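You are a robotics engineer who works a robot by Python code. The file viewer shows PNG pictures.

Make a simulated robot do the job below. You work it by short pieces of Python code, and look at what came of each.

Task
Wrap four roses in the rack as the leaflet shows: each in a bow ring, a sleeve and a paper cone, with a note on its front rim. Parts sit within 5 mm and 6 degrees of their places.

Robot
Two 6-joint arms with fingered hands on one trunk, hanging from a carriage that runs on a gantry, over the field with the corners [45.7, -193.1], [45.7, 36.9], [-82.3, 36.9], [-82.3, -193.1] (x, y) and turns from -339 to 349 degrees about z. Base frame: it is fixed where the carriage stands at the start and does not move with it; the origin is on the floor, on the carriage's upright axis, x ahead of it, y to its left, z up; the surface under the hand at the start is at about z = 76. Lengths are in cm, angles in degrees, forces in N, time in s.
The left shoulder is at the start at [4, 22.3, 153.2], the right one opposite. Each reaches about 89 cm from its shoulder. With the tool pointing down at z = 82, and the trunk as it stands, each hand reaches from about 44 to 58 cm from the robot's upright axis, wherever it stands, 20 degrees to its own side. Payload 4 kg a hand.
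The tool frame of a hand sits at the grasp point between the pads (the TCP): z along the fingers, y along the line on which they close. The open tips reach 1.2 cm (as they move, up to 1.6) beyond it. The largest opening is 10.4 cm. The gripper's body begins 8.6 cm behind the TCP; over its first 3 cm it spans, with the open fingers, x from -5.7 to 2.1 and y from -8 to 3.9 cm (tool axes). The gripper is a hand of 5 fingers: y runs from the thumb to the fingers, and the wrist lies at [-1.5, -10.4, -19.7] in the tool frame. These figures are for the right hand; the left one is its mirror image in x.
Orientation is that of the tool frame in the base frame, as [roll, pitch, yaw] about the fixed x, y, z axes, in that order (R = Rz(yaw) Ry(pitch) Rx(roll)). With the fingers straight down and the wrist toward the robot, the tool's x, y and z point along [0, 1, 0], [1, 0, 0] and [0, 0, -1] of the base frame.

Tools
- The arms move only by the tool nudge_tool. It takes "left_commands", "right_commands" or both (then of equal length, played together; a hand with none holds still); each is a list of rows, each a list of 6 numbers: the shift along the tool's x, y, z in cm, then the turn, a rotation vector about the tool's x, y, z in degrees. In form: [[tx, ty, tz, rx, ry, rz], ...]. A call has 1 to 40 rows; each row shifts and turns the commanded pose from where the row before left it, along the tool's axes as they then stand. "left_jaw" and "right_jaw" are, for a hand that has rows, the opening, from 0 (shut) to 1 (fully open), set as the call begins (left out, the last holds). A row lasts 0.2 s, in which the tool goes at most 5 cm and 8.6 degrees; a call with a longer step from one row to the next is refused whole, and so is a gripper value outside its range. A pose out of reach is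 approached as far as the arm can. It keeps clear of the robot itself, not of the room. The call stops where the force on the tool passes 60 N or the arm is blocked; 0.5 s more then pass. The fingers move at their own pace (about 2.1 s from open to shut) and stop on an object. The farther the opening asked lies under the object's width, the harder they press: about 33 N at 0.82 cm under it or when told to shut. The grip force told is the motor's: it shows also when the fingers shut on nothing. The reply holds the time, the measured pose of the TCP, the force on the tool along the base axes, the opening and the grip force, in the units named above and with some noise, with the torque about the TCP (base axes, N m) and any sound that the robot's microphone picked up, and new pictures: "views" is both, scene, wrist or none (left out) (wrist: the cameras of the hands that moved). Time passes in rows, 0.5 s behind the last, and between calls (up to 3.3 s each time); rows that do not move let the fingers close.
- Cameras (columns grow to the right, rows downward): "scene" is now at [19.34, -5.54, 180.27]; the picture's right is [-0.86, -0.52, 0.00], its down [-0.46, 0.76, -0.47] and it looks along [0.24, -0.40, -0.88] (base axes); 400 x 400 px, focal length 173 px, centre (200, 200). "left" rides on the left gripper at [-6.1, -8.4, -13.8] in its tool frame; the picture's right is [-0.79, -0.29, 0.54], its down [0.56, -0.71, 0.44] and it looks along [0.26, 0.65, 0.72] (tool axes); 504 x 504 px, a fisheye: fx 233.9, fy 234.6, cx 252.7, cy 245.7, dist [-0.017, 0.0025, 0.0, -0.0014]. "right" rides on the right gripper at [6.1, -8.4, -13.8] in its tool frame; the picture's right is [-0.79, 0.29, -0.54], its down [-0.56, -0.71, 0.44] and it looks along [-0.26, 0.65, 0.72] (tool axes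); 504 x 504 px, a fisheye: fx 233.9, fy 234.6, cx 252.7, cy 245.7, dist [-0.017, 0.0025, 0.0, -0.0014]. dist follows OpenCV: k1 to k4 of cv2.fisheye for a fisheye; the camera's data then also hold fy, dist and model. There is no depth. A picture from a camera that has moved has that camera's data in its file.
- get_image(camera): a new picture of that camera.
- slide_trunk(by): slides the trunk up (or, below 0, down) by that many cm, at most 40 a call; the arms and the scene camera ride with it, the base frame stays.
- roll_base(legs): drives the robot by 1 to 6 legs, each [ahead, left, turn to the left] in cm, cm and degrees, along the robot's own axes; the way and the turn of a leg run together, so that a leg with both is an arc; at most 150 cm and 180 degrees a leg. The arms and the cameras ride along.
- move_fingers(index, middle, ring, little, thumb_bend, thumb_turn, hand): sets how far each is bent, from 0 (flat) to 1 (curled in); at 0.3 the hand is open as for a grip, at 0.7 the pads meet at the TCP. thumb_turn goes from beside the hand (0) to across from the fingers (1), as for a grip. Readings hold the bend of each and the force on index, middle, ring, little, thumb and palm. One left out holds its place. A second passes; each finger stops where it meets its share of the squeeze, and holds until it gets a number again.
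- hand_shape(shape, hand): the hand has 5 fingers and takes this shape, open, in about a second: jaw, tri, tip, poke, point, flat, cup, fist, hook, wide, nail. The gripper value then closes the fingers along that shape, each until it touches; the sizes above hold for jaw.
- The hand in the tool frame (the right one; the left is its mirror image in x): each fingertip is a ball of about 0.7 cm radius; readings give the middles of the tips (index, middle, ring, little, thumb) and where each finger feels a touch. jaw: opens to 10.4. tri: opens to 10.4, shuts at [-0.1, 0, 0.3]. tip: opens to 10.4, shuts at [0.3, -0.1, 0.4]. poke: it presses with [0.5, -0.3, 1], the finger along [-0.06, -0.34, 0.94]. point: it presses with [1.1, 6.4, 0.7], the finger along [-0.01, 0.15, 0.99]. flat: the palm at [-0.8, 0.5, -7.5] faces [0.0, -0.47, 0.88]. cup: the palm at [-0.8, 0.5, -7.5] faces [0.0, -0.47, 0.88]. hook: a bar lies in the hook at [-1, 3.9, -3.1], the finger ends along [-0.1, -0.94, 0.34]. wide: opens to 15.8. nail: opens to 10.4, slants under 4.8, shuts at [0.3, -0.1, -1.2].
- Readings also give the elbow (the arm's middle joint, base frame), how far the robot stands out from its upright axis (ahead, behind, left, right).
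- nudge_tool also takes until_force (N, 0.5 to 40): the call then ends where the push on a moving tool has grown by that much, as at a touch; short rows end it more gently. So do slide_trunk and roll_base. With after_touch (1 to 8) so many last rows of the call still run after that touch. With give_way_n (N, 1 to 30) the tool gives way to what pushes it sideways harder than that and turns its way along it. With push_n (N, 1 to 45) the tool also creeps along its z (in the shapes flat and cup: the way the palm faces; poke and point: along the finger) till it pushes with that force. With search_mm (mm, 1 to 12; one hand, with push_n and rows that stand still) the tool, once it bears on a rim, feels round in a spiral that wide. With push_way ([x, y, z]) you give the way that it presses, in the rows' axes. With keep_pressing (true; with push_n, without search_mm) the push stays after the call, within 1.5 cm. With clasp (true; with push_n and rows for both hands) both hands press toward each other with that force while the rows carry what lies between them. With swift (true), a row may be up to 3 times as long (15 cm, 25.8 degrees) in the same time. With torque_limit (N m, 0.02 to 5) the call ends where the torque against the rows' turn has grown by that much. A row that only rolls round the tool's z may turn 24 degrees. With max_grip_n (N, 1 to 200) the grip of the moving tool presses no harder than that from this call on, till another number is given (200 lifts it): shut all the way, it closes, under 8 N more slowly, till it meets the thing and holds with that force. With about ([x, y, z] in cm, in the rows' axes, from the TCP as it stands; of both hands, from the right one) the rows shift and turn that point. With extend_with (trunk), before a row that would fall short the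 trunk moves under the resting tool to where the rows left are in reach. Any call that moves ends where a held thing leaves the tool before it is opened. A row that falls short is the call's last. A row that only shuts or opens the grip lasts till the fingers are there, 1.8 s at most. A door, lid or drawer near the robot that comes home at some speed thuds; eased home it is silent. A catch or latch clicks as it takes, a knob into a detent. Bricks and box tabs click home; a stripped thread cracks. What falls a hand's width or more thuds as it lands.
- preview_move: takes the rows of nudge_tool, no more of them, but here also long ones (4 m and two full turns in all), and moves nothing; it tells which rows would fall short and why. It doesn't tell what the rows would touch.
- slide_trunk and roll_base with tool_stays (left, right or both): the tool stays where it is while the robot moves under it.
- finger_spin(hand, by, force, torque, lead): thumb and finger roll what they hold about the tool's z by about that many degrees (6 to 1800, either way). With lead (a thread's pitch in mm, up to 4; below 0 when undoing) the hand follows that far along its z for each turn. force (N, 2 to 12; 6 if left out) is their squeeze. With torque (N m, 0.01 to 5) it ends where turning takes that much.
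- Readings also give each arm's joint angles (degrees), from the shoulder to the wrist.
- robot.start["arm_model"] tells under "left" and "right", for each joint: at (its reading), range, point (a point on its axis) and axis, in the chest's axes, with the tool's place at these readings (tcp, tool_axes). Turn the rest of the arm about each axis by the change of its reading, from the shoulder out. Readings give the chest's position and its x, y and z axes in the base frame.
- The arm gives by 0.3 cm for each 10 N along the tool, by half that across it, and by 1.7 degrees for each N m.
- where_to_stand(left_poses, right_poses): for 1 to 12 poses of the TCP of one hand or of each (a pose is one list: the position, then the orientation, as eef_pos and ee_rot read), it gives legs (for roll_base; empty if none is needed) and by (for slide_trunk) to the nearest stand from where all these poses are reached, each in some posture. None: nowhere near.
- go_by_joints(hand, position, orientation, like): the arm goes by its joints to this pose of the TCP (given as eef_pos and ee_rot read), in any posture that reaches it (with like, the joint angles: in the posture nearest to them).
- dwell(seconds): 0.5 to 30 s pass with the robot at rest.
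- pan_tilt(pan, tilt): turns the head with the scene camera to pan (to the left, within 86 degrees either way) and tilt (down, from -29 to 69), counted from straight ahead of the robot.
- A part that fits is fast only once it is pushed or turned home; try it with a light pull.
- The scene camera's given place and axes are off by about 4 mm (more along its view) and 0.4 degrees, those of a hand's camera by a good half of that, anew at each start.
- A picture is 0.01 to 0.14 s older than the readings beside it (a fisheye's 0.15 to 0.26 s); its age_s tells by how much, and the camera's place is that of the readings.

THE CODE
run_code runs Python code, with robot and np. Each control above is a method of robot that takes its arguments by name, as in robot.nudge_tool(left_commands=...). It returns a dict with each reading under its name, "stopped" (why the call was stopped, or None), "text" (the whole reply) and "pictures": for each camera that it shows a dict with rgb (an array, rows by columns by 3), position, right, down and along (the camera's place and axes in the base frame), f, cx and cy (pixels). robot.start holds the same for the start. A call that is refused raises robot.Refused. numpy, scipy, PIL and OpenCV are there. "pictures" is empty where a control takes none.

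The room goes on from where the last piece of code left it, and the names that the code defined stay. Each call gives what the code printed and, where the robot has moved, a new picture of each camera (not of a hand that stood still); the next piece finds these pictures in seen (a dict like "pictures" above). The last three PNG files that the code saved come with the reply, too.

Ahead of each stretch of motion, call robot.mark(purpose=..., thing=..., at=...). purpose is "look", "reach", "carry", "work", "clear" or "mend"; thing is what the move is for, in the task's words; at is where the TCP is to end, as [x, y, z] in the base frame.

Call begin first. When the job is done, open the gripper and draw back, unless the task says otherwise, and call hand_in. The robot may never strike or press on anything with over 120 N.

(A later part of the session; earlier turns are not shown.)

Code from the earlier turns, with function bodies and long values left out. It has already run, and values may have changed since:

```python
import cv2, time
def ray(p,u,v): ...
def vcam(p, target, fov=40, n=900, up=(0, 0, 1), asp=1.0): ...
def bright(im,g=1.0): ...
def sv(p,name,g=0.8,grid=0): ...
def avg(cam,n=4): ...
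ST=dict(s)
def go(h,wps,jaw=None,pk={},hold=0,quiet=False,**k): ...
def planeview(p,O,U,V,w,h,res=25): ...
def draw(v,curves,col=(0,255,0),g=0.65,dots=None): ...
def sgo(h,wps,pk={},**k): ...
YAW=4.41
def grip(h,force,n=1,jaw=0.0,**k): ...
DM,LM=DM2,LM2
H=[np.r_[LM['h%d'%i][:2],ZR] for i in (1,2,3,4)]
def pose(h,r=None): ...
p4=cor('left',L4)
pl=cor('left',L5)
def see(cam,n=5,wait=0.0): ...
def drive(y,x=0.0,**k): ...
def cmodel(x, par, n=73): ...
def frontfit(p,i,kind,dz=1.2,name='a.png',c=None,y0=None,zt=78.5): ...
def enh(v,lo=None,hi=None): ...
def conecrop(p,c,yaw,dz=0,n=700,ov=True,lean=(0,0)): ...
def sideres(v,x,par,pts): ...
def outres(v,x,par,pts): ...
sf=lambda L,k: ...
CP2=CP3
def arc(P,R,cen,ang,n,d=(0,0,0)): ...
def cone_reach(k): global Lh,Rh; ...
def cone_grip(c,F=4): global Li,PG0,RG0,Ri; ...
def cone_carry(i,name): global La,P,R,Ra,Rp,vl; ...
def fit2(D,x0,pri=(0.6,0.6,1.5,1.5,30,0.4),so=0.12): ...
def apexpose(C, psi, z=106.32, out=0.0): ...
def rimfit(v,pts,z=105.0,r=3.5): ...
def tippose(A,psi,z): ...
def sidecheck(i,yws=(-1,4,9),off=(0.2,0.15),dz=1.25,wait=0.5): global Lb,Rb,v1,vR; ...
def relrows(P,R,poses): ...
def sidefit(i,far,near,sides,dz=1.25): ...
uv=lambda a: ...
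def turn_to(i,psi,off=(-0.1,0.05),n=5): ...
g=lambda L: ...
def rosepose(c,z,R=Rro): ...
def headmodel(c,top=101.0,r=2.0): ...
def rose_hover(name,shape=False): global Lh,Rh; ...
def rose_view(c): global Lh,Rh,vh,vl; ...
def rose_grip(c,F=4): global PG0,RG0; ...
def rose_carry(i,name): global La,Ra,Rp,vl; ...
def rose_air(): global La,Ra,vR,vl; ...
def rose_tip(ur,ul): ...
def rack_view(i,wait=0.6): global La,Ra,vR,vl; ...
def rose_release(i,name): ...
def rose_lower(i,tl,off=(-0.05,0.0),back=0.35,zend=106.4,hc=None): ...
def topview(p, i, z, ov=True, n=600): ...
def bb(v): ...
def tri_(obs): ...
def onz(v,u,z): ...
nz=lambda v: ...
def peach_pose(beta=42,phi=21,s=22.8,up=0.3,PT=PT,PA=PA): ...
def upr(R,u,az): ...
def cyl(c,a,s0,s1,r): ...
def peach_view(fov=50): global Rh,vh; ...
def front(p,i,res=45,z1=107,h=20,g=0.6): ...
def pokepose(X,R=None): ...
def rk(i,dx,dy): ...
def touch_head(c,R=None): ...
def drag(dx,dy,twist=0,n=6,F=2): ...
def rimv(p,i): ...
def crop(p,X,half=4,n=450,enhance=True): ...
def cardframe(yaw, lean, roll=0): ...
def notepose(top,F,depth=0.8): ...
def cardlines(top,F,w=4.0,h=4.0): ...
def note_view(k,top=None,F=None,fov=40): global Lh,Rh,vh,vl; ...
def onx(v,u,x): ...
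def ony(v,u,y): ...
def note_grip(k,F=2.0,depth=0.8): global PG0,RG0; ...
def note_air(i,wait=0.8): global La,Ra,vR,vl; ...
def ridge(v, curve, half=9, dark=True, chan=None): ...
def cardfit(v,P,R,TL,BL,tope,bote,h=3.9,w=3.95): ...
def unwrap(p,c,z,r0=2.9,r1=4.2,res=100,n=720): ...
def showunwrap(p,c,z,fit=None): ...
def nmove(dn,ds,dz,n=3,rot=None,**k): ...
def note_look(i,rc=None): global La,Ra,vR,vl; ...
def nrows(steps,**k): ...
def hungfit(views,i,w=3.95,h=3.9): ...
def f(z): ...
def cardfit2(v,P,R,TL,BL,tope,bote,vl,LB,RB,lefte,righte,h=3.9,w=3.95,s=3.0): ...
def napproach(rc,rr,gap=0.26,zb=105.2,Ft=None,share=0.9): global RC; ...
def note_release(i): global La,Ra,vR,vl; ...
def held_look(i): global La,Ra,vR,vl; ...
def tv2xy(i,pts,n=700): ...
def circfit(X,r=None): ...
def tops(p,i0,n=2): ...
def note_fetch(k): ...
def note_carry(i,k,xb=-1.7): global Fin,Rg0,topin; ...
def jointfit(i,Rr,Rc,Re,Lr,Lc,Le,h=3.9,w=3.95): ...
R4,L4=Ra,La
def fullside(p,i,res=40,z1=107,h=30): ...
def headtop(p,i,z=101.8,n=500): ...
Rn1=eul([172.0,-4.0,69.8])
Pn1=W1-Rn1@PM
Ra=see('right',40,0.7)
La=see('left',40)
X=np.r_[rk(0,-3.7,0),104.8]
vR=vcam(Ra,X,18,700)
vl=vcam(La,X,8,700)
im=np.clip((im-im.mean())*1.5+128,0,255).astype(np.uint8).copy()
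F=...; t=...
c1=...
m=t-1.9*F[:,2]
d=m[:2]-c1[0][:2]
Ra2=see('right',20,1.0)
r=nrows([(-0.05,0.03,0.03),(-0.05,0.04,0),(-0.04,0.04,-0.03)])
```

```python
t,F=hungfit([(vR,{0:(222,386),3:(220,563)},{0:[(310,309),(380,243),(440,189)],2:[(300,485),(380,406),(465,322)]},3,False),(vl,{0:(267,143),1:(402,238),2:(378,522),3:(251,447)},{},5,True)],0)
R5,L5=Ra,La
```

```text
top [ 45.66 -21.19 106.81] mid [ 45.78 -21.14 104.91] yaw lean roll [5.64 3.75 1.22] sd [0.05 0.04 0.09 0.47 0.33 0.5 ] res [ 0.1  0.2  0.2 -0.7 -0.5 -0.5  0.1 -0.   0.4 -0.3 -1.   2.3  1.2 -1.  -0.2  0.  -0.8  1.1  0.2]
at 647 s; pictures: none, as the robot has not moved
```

```python
for n_ in ['V7','V6','V5','VH','VK','VP','r1','r2','r3','names']:
    o=globals()[n_]
    print(n_,type(o).__name__, (o['position'],np.asarray(o['rgb']).shape) if isinstance(o,dict) and 'position' in o else (getattr(o,'shape',None) or str(o)[:200]))
pics={k:v for k,v in globals().items() if isinstance(v,dict) and 'raw' in v}
for k,v in pics.items():
    if v['position'][0]>30 and -70<v['position'][1]<-15: print(k,v['position'])
```

```text
V7 dict (array([  28.18, -101.86,   86.69]), (450, 450, 3))
V6 dict (array([  28.31, -101.94,   88.55]), (450, 450, 3))
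V5 dict (array([  24.02, -102.51,   95.03]), (450, 450, 3))
VH list [{'position': array([ 52.73, -95.64, 116.66]), 'right': array([-0.69, -0.72,  0.  ]), 'down': array([-0.68,  0.65, -0.33]), 'along': array([ 0.24, -0.23, -0.94]), 'f': np.float64(2065.5038632891824), 
VK dict (array([ 54.09, -85.93, 129.22]), (450, 450, 3))
VP dict (array([ 42.32, -51.83,  94.54]), (450, 450, 3))
r1 list [array([[[248, 200, 148],
        [246, 198, 146],
        [242, 194, 141],
        ...,
        [  0,   0,   0],
        [  0,   0,   0],
        [  0,   0,   0]],

       [[220, 171, 119],
        [
r2 list [array([[[255, 239,  99],
        [255, 239,  99],
        [255, 239, 100],
        ...,
        [127,  82,  27],
        [128,  81,  25],
        [128,  81,  24]],

       [[255, 240,  99],
        [
r3 list [array([[[ 20,  21,  20],
        [ 20,  21,  20],
        [ 20,  21,  20],
        ...,
        [ 20,  20,  21],
        [ 20,  20,  20],
        [ 20,  20,  20]],

       [[ 20,  21,  20],
        [
names list ['R1', 'R3', 'R4', 'R5', 'R6', 'R7', 'R8', 'R9', 'Rh3', 'Rh4', 'Rh4b', 'Rk3', 'Rk3b', 'Rmag', 'Rblue', 'Lk3', 'Lk3b', 'Lmag', 'Lblue', 'Lh4', 'L4', 'L5', 'L6', 'R0', 'L0']
p [ 45.86 -19.27 121.23]
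Rl [ 49.11 -30.18 122.64]
R4 [ 39.91 -40.23 123.9 ]
Rb [ 49.11 -30.18 122.64]
p4 [ 56.14 -51.5  119.8 ]
pl [ 56.22 -51.5  106.83]
Rf [ 39.96 -53.82 112.95]
Rg_ [ 39.88 -61.76 127.07]
Lg [ 35.21 -17.68 129.87]
Ri [ 46.99 -23.71 120.9 ]
Ra0 [ 50.57 -63.94 150.63]
Rf2 [ 46.43 -30.45 125.04]
R4top [ 47.87 -42.15 123.73]
Rb2 [ 48.14 -21.03 121.83]
Rred [ 48.75 -59.31 117.61]
R2rose [ 50.47 -20.02 122.98]
Rtop2 [ 52.19 -28.56 120.29]
R3rose [ 52.02 -28.45 122.92]
Rtop3 [ 52.63 -37.6  120.22]
R4rose [ 52.62 -37.52 122.76]
Rp0 [ 42.4  -51.89 112.97]
Rp1 [ 42.32 -51.83  94.54]
Rp2 [ 42.17 -52.3   97.85]
Rr0 [ 40.49 -22.58 118.88]
Rn [ 45.62 -18.89 121.02]
Rh2 [ 45.86 -19.27 121.23]
at 647 s; pictures: none, as the robot has not moved
```

```python
print(p4['position'],pl['position'])
ims=[]
for n_ in ['pl','p4','R4top','R4rose','Rp1','Rp2']:
    p=globals()[n_];ims.append(bright(p['rgb'],0.7))
sv(np.vstack([np.hstack(ims[:3]),np.hstack(ims[3:])]),'a.png',1,50)
```

```text
[ 56.14 -51.5  119.8 ] [ 56.22 -51.5  106.83]
at 647 s; pictures: a.png
```

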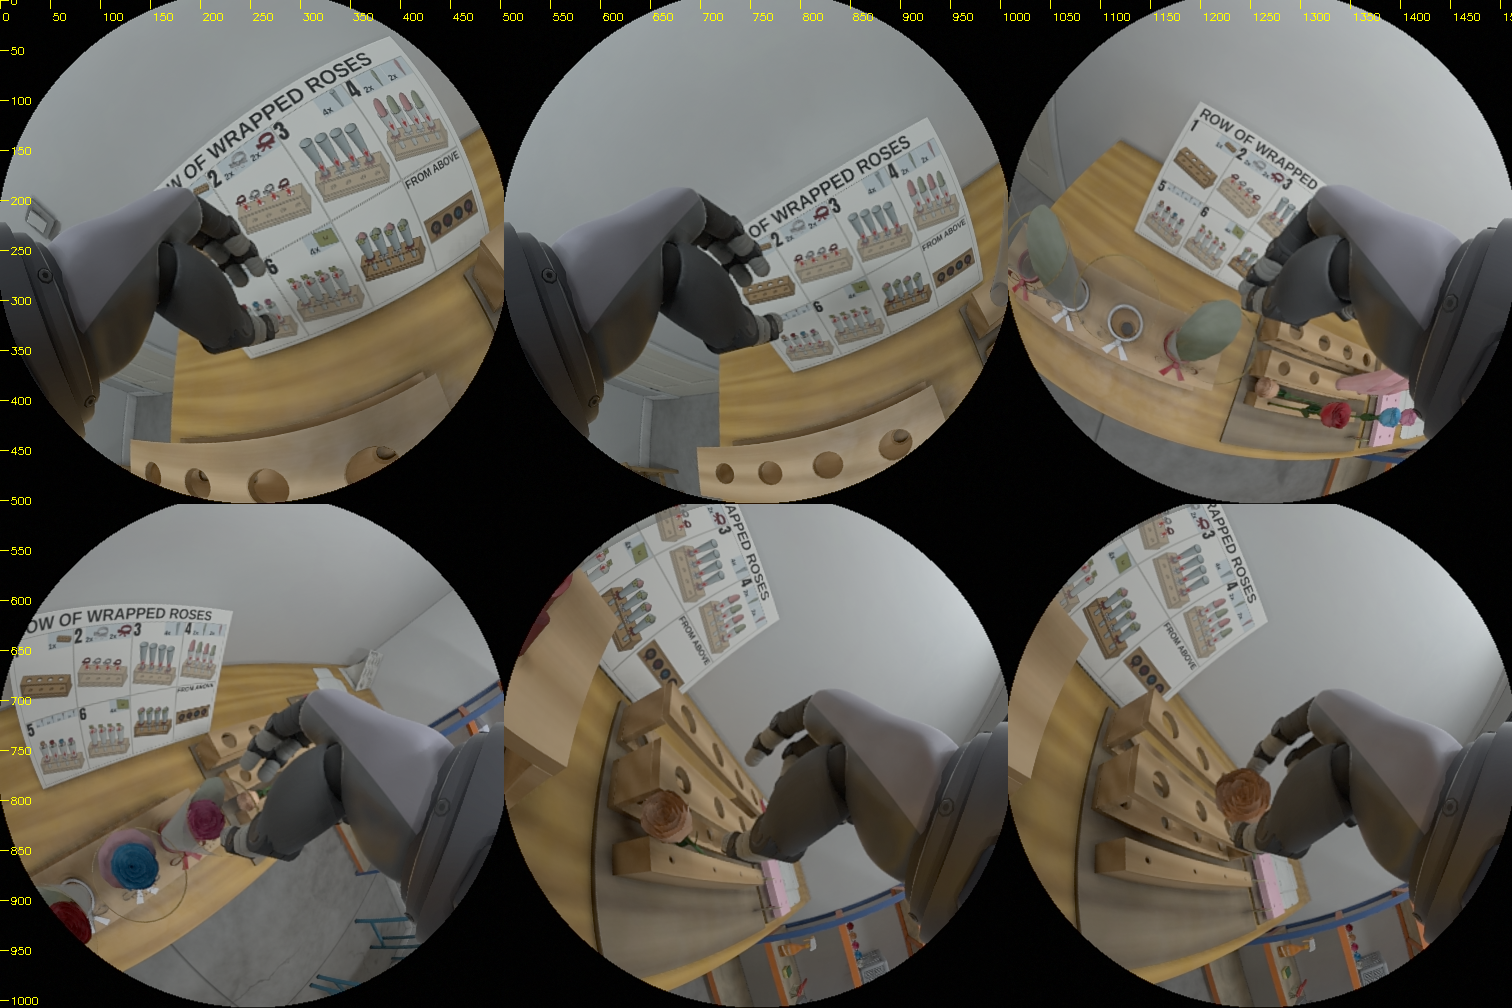

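```python
def tri2(pa,ua,pb,ub):
    da,db=ray(pa,*ua),ray(pb,*ub);A=np.c_[da,-db];s=np.linalg.lstsq(A,pb['position']-pa['position'],rcond=None)[0];return (pa['position']+s[0]*da+pb['position']+s[1]*db)/2
TR=tri2(pl,(389,37),p4,(927-504,118));BLc=tri2(pl,(246,357),p4,(793-504,373));BR=tri2(pl,(488,238),p4,(982-504,293));print(TR,BLc,BR)
U=(BR-BLc);wid=np.linalg.norm(U);U/=wid;V=BR-TR;V-=V@U*U;hh=np.linalg.norm(V);V/=hh;print(wid,hh)
O=BLc+U*wid*0.25-V*hh*0.46
im=planeview(pl,O,U,V,wid*0.75,hh*0.47,res=1560/(wid*0.75));im=np.clip((im/255)**0.8*255*1.35,0,255).astype(np.uint8);sv(im,'a.png',1,50)
```

```text
[ 84.71 -71.52 102.47] [ 68.39 -32.04  80.73] [ 65.85 -66.28  84.82]
34.57760408087186 25.681512376588316
at 647 s; pictures: a.png
```

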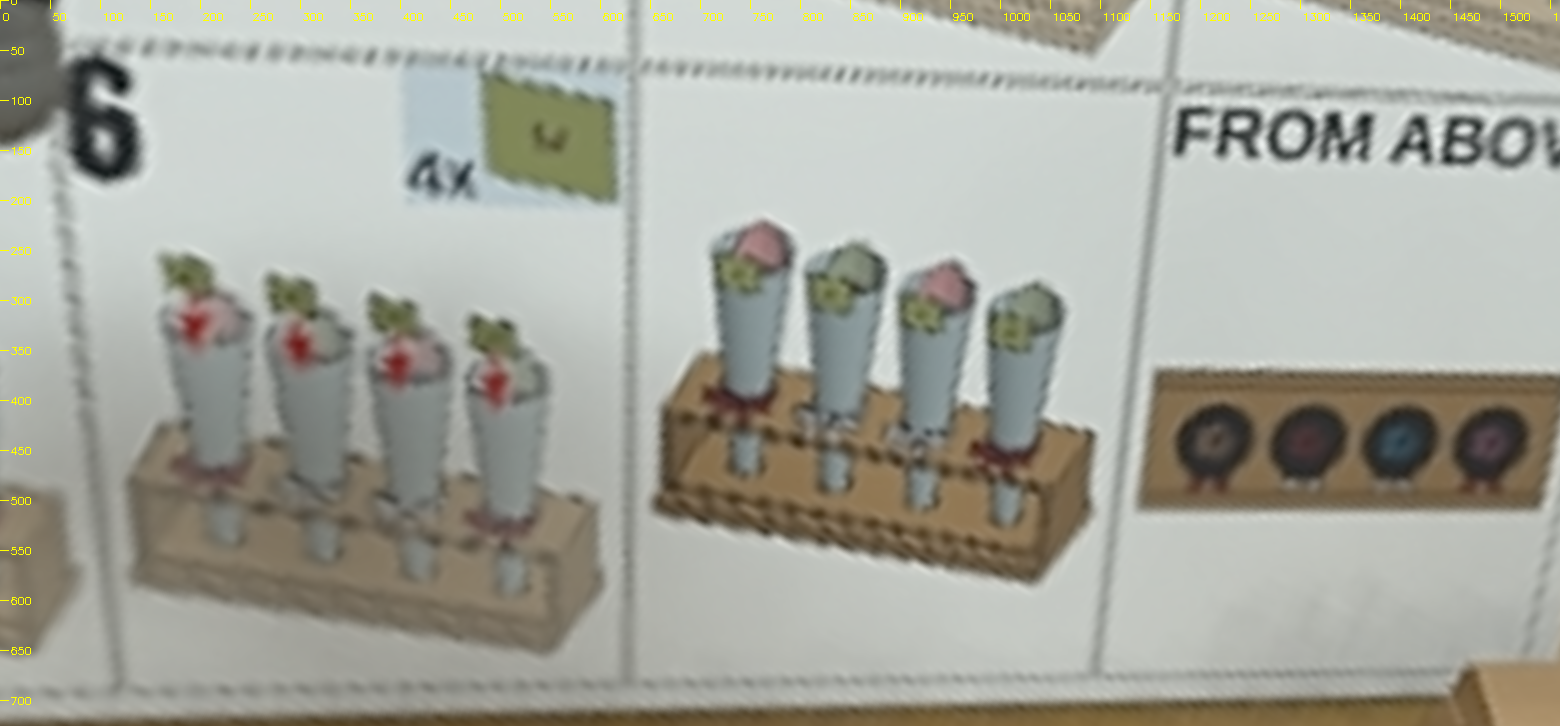

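```python
res=1560/(wid*0.75)
def rayA(u): d=O+u[0]/res*U+u[1]/res*V-pl['position'];return d/np.linalg.norm(d)
def ln(pts): return np.linalg.svd(np.array([rayA(p) for p in pts]))[2][-1]
hl=[ln([(100,46),(400,56),(700,68),(1000,80),(1400,96)]),ln([(150,690),(600,683),(1000,674),(1400,667)])]
vl_=[ln([(60,180),(80,380),(118,680)]),ln([(637,20),(633,300),(627,660)]),ln([(1175,20),(1140,320),(1097,660)])]
Uh=np.linalg.svd(np.array(hl))[2][-1];Vh=np.linalg.svd(np.array(vl_))[2][-1]
Uh*=np.sign(Uh@U);Vh*=np.sign(Vh@V);print(Uh,Vh,np.degrees(np.arccos(Uh@Vh)))
Nn=np.cross(Uh,Vh);Nn/=np.linalg.norm(Nn)
C0=O+636/res*U+66/res*V
im=planeview(pl,C0-9.2*Uh-0.6*Vh,Uh,Vh,19.5,11.5,res=80);im=np.clip((im/255)**0.8*255*1.35,0,255).astype(np.uint8);sv(im,'a.png',1,50)
ic=planeview(pl,C0-3.6*Uh-0.4*Vh,Uh,Vh,4,3.4,res=250);ic=np.clip((ic/255)**0.8*255*1.35,0,255).astype(np.uint8);sv(ic,'b.png',1,50)
```

```text
[ 0. -1. -0.] [-0.5  -0.   -0.86] 89.80998983092819
at 647 s; pictures: a.png, b.png
```

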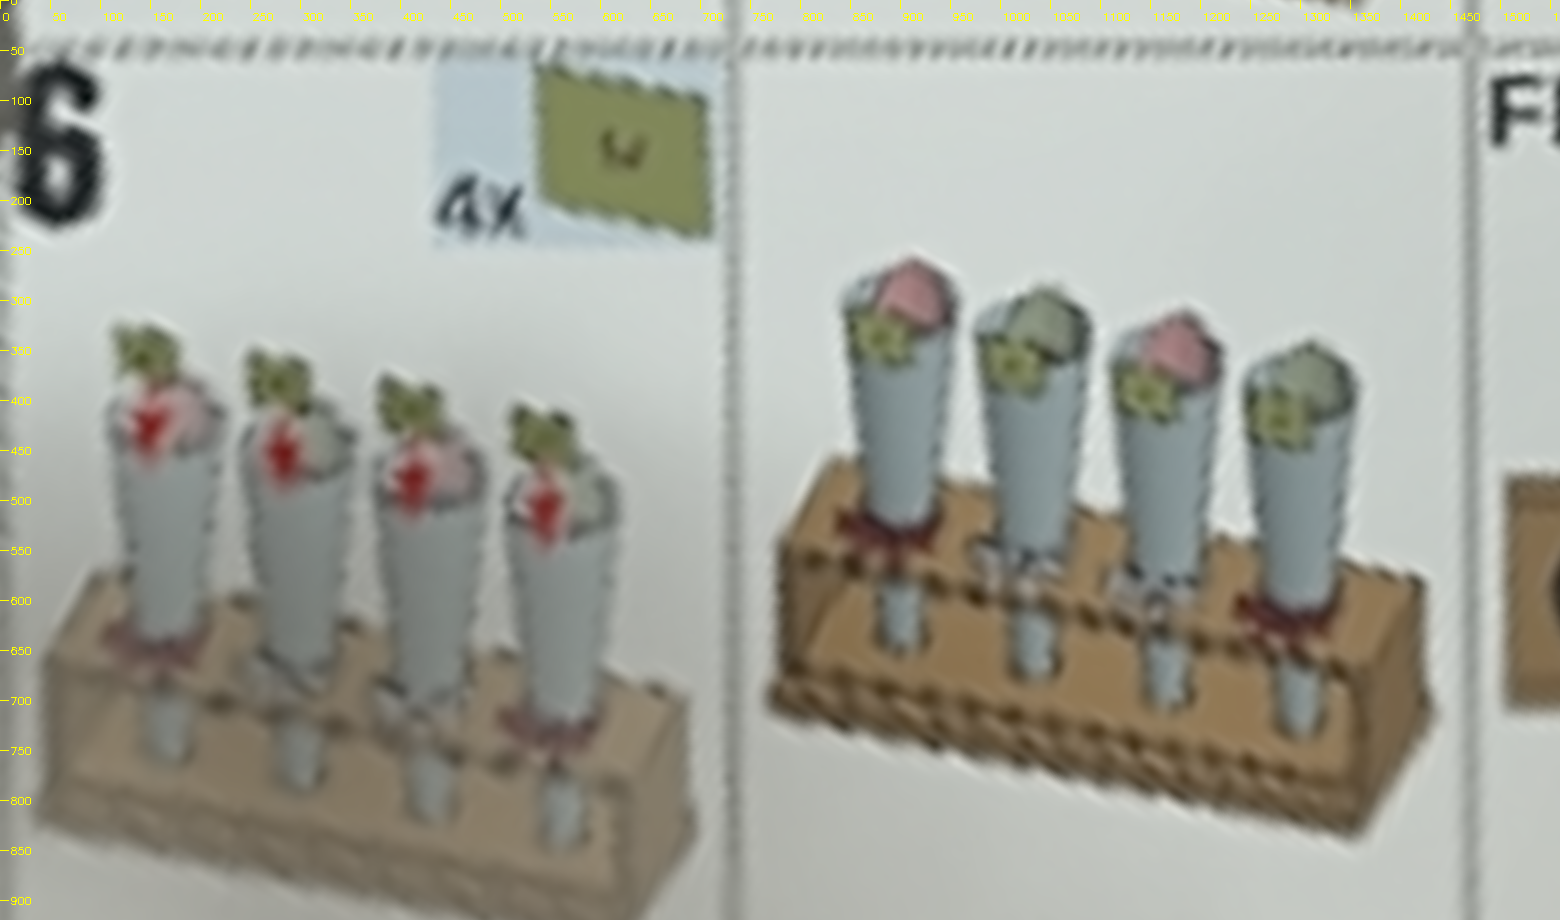

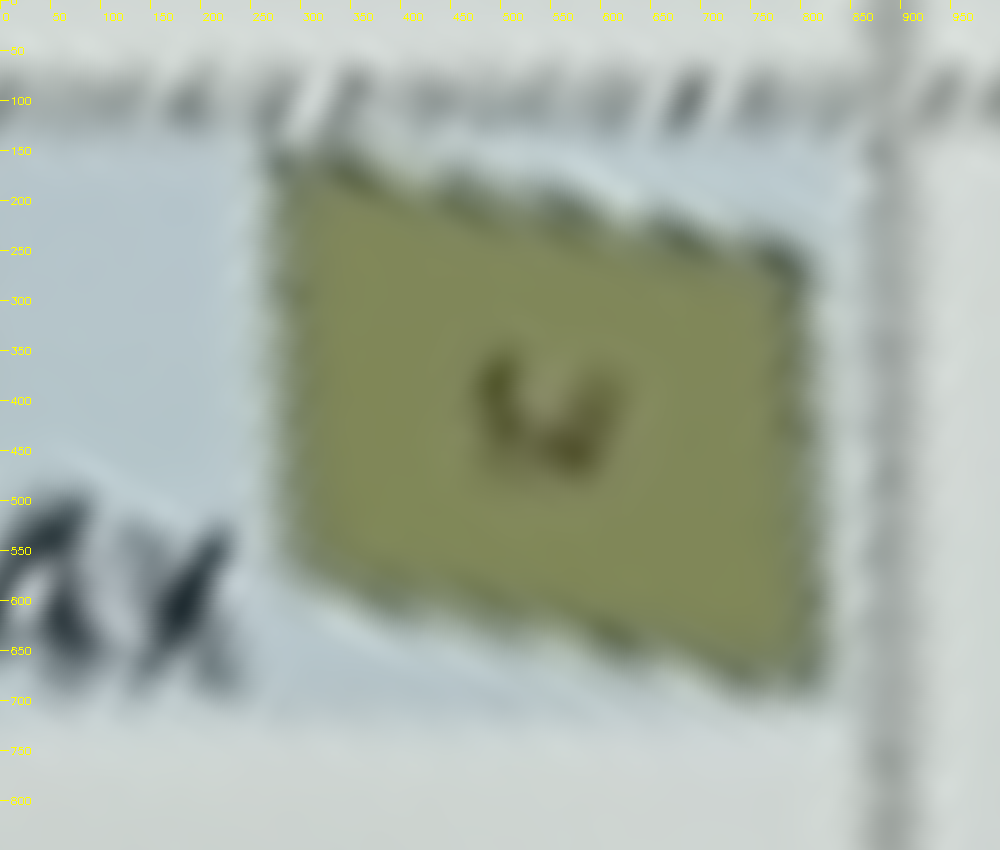

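```python
def rackplane(p,z,i0=1,n=3,res=55,f0=-9,h=18):
    c=np.r_[rk(i0,0,0),z];U=-np.r_[uv(YAW+90),0];V=-np.r_[uv(YAW),0]
    im=planeview(p,c-4.5*U+f0*V,U,V,9*n,h,res=res);im=np.clip((im/255)**0.7*255*1.15,0,255).astype(np.uint8).copy()
    for j in range(n): cv2.drawMarker(im,(int((4.5+8.98*j)*res),int(-f0*res)),(0,255,0))
    return im
sv(rackplane(R4,87.98),'a.png',1,50)
sv(rackplane(R4,104.9,f0=-5,h=11),'b.png',1,50)
```

```text
at 647 s; pictures: a.png, b.png
```

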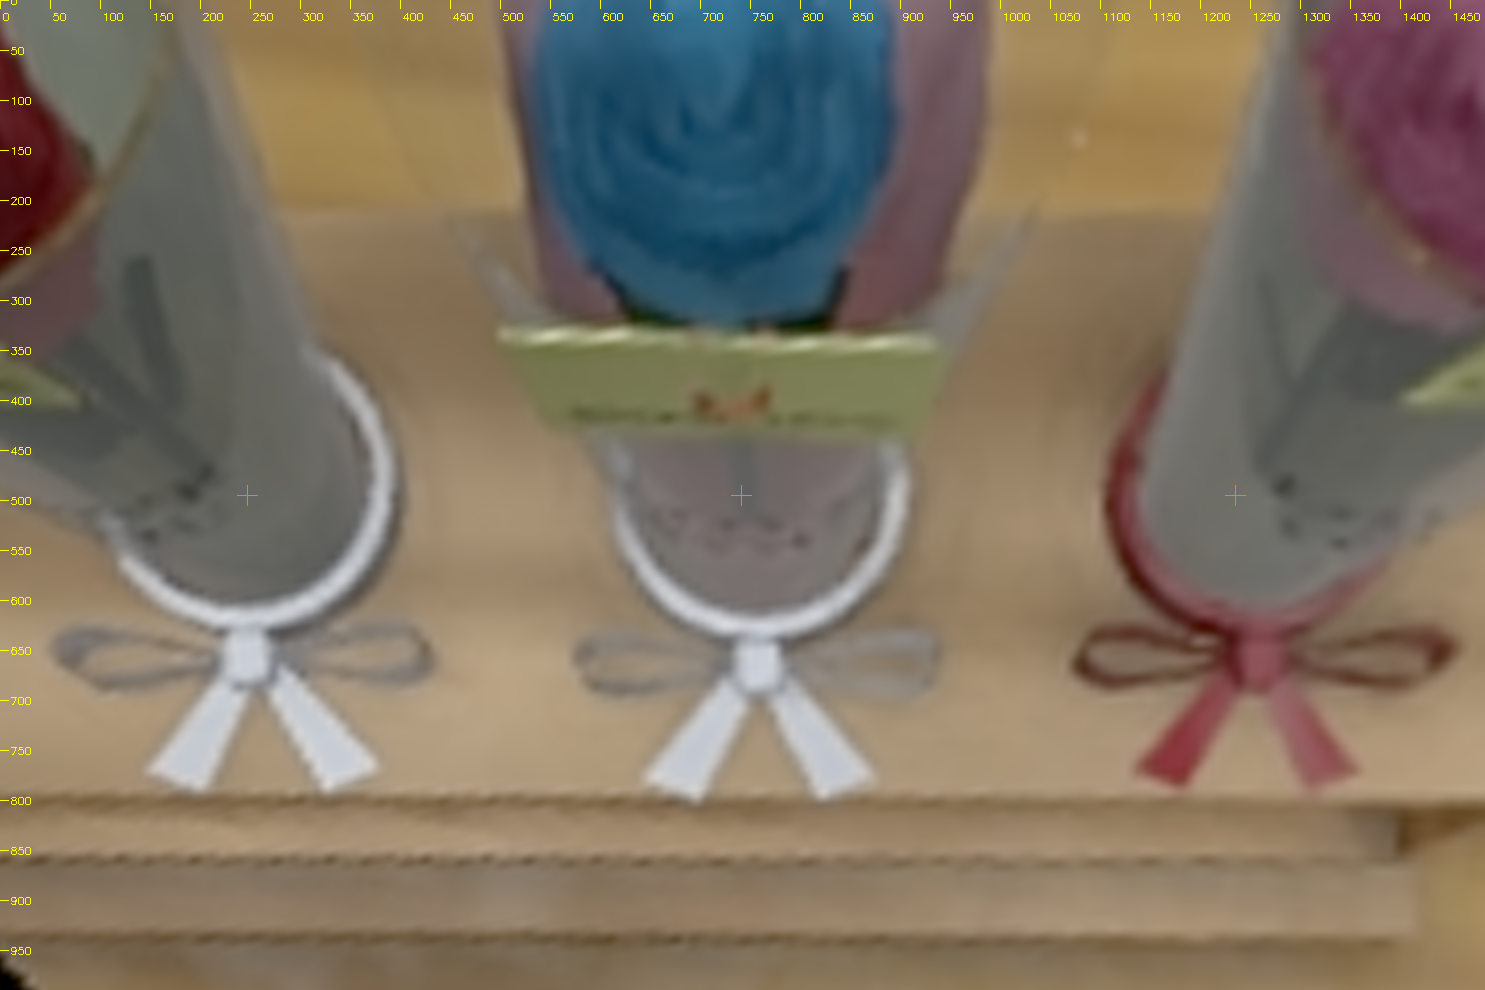

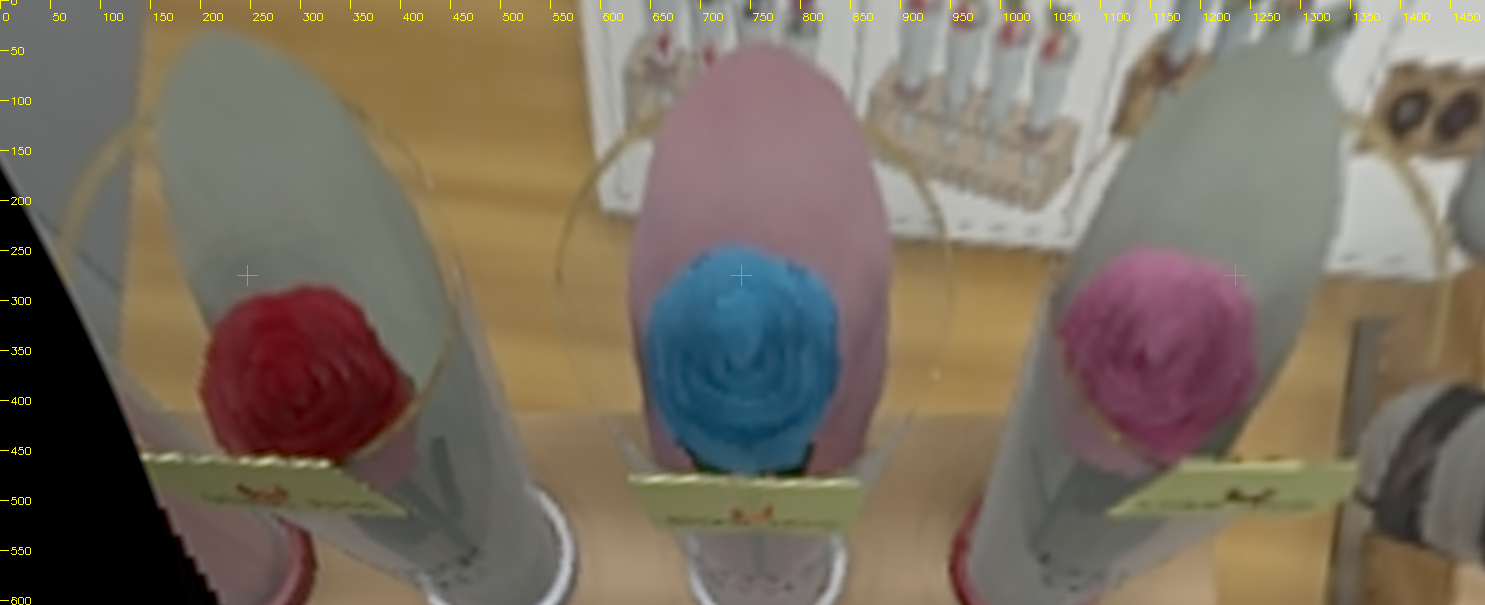

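```python
Rb=see('right',30,0.5);Lb=see('left',40)
vR=vcam(Rb,np.r_[H[0][:2],101.5],30,520)
sv(np.hstack([draw(enh(vR),[cmodel([H[0][0]-0.1,H[0][1]-0.1,0,0,yw,1.25],CP2)],g=1) for yw in (-1.6,4.4,10.4)]),'a.png',1,50)
sv(np.hstack([conecrop(Lb,H[0][:2]+[0.2,0.15],yw,dz=1.25)[1] for yw in (-1.6,4.4,10.4)]),'b.png',1,50)
```

```text
at 647 s; pictures: a.png, b.png
```

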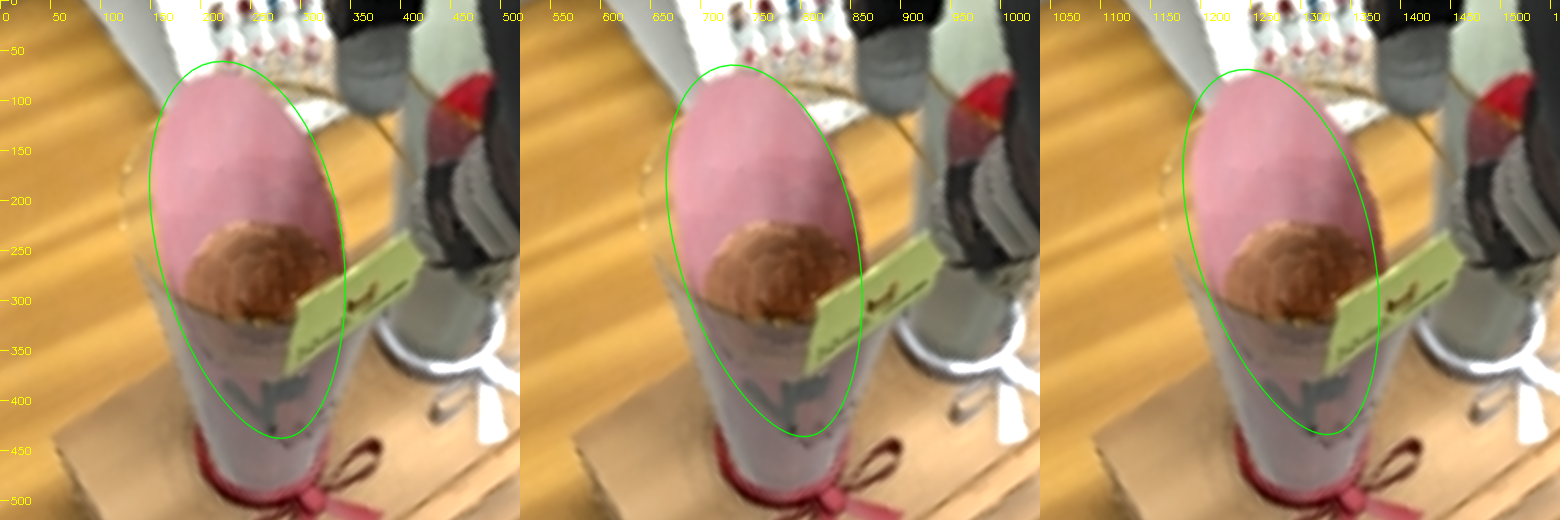

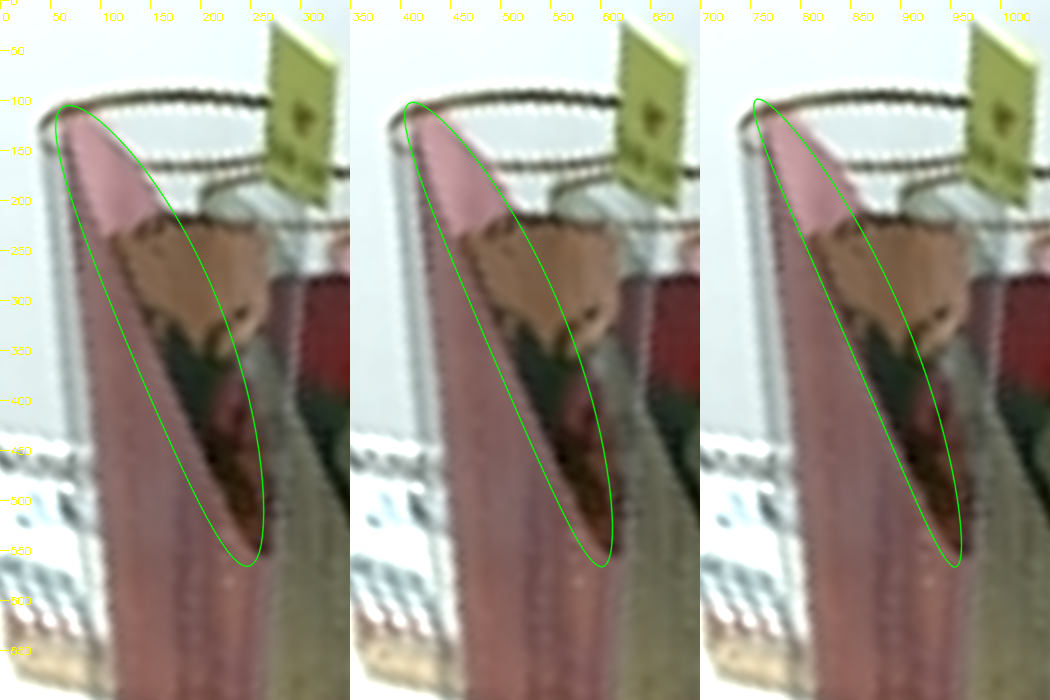

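```python
P,R=pose('right')
robot.mark(purpose='clear',thing='wrapped roses',at=[28.5,-70.0,116.0])
r=sgo('right',[(P+[-1,0,5],R)],jaw=1.0,pk=dict(v=1.2),max_grip_n=200)
drive(-40,x=-17)
Rz_=see('right',30,1.0);Lz=see('left',40);Sz=see('scene',10) if 'scene' in DM else None
print(pose('right')[0],ST['right_width'],ST['left_eef_pos'],Lz['position'],Rz_['position'])
sv(draw(enh(vcam(Lz,[50.5,-34,95],56,1400,asp=0.72)),[],g=0.9),'a.png',1,0)
sv(draw(enh(vcam(Rz_,[50.5,-34,95],60,1200,asp=0.8)),[],g=0.9),'b.png',1,0)
```

```text
right 6 rows; err 0.0 qmin [   5.   -0.    0.  129.  -11. -101.   15.] qmax [ 11.  -0.   0. 134. -11. -91.  17.] maxstep 2.6 end [  11.   -0.    0.  134.  -11. -101.   15.]
t 648.2 stopped None base [-1.37, 8.89, -0.3] chest [-1.65, 8.87, 143.12]
  right [44.15, -21.45, 116.09] [172.0, -4.2, 69.5] F [-0.6, -0.4, -0.2] T [-0.04, 0.03, 0.02] w 9.5 g 0.1 ff [0.1, 0.1, 0.0, 0.0, 0.1, 0.0] q [10.7, -0.3, 0.0, 133.8, -11.7, -100.4, 15.3]
  off [0.03 0.01 0.  ] [-0.1  -0.02 -0.06]
drive [-16.93, -40.12, -0.6] None 651.6
[ 28.63 -70.48 116.1 ] 10.42 [19.19, -29.92, 81.1] [  6.19 -26.19  91.34] [ 20.92 -62.38 129.19]
at 652 s; pictures: scene, right, left, a.png, b.png
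```

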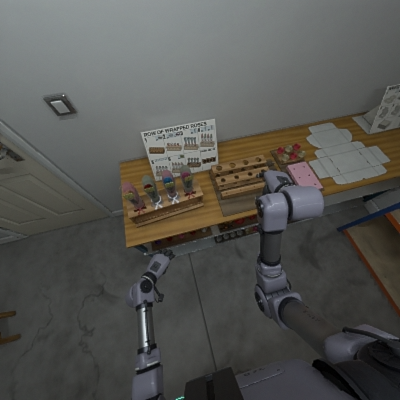

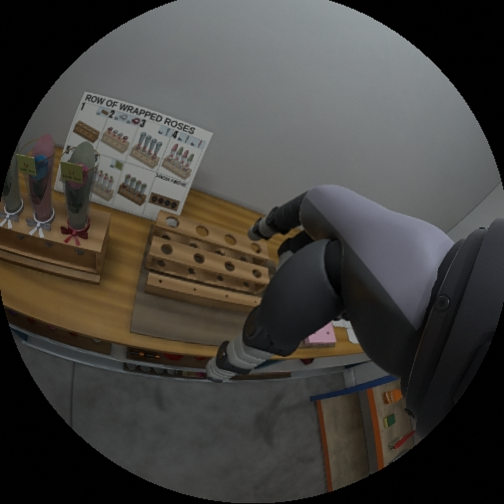

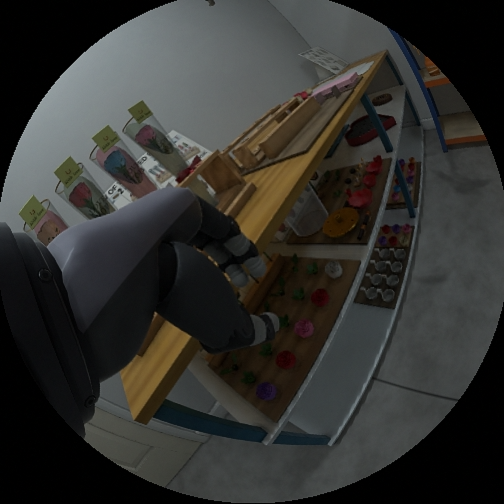

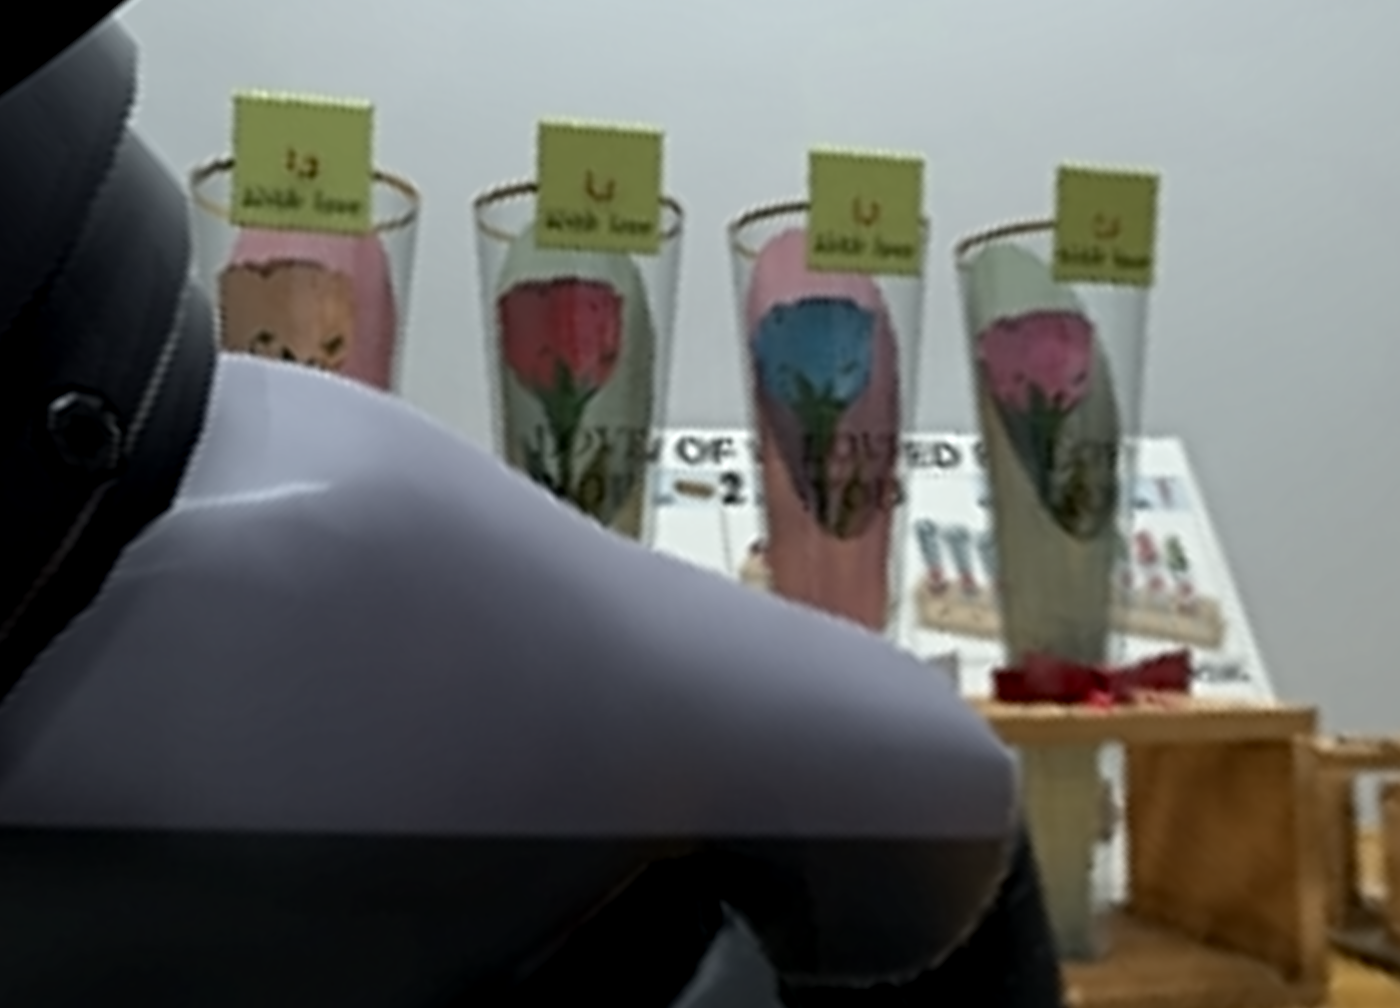

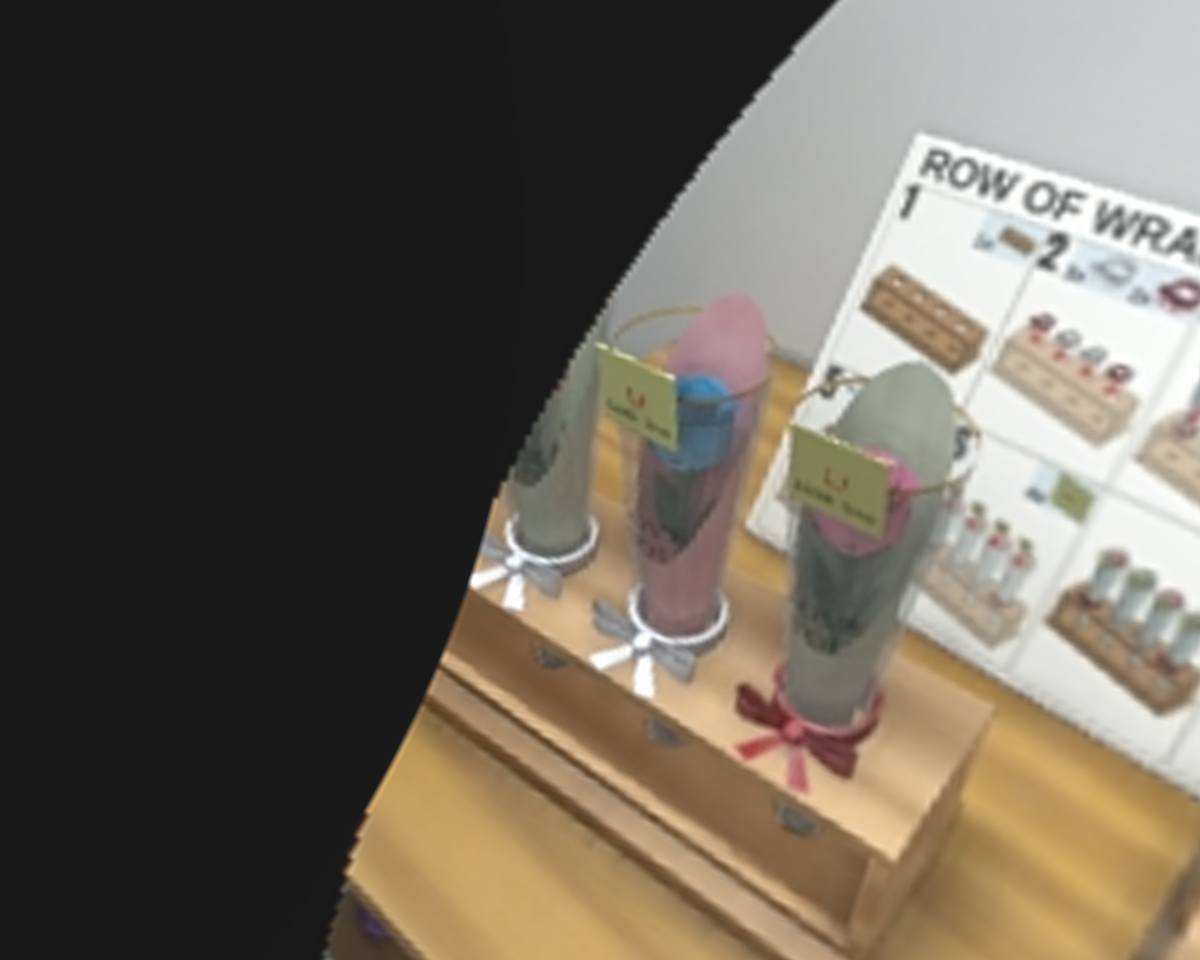

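```python
s=avg('scene',20)
sv(draw(enh(vcam(s,[52,-70,80],75,1400,asp=0.62)),[],g=0.9),'a.png',1,0)
Lz2=see('left',30,1.0)
print(np.abs(np.asarray(vcam(Lz2,[50,-34,103],40,400)['rgb'],float)-np.asarray(vcam(Lz,[50,-34,103],40,400)['rgb'],float)).mean())
```

```text
0.1635689543868851
at 652 s; pictures: a.png
```

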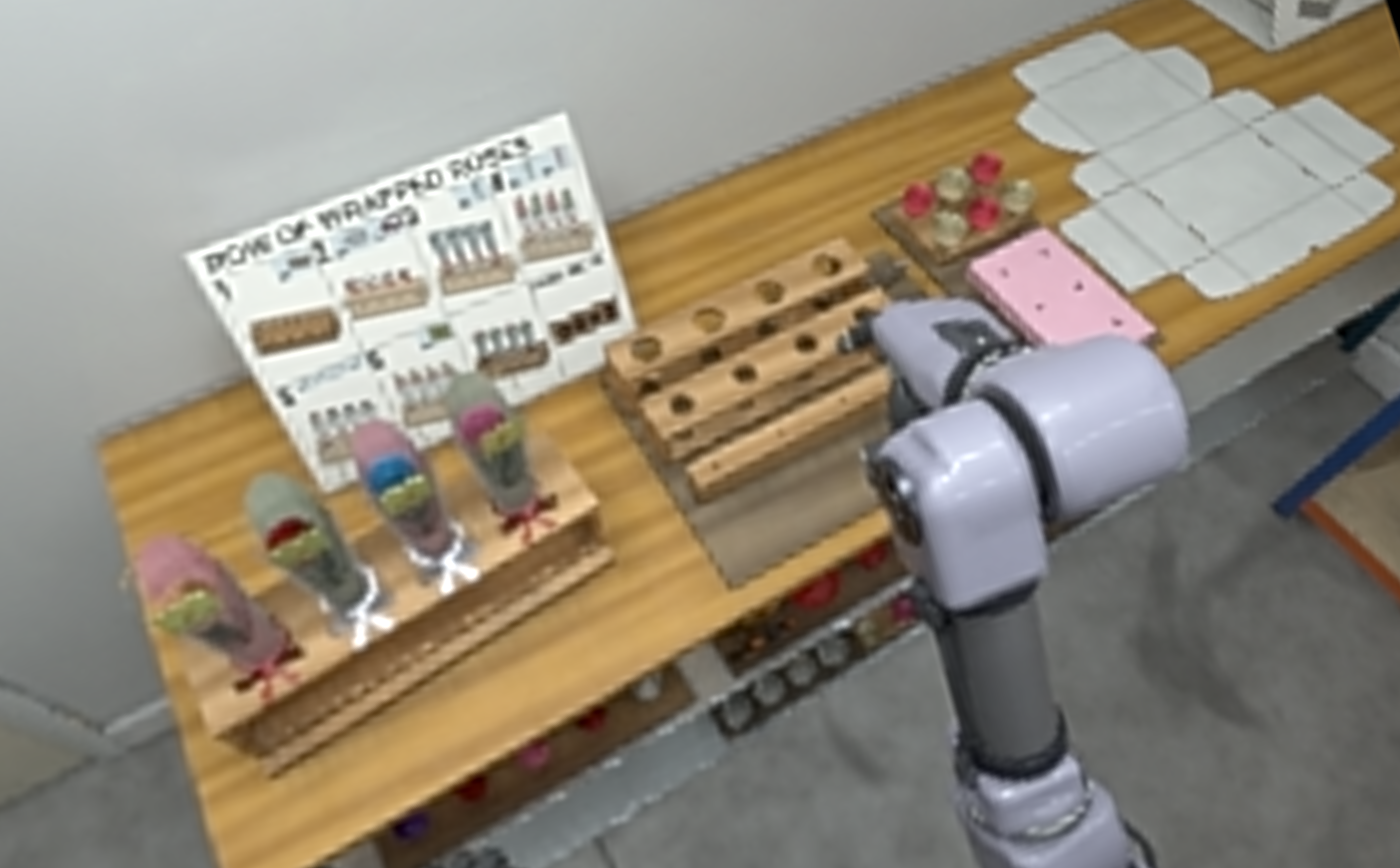

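Request:
hand_in()

```text
Handed in.
```

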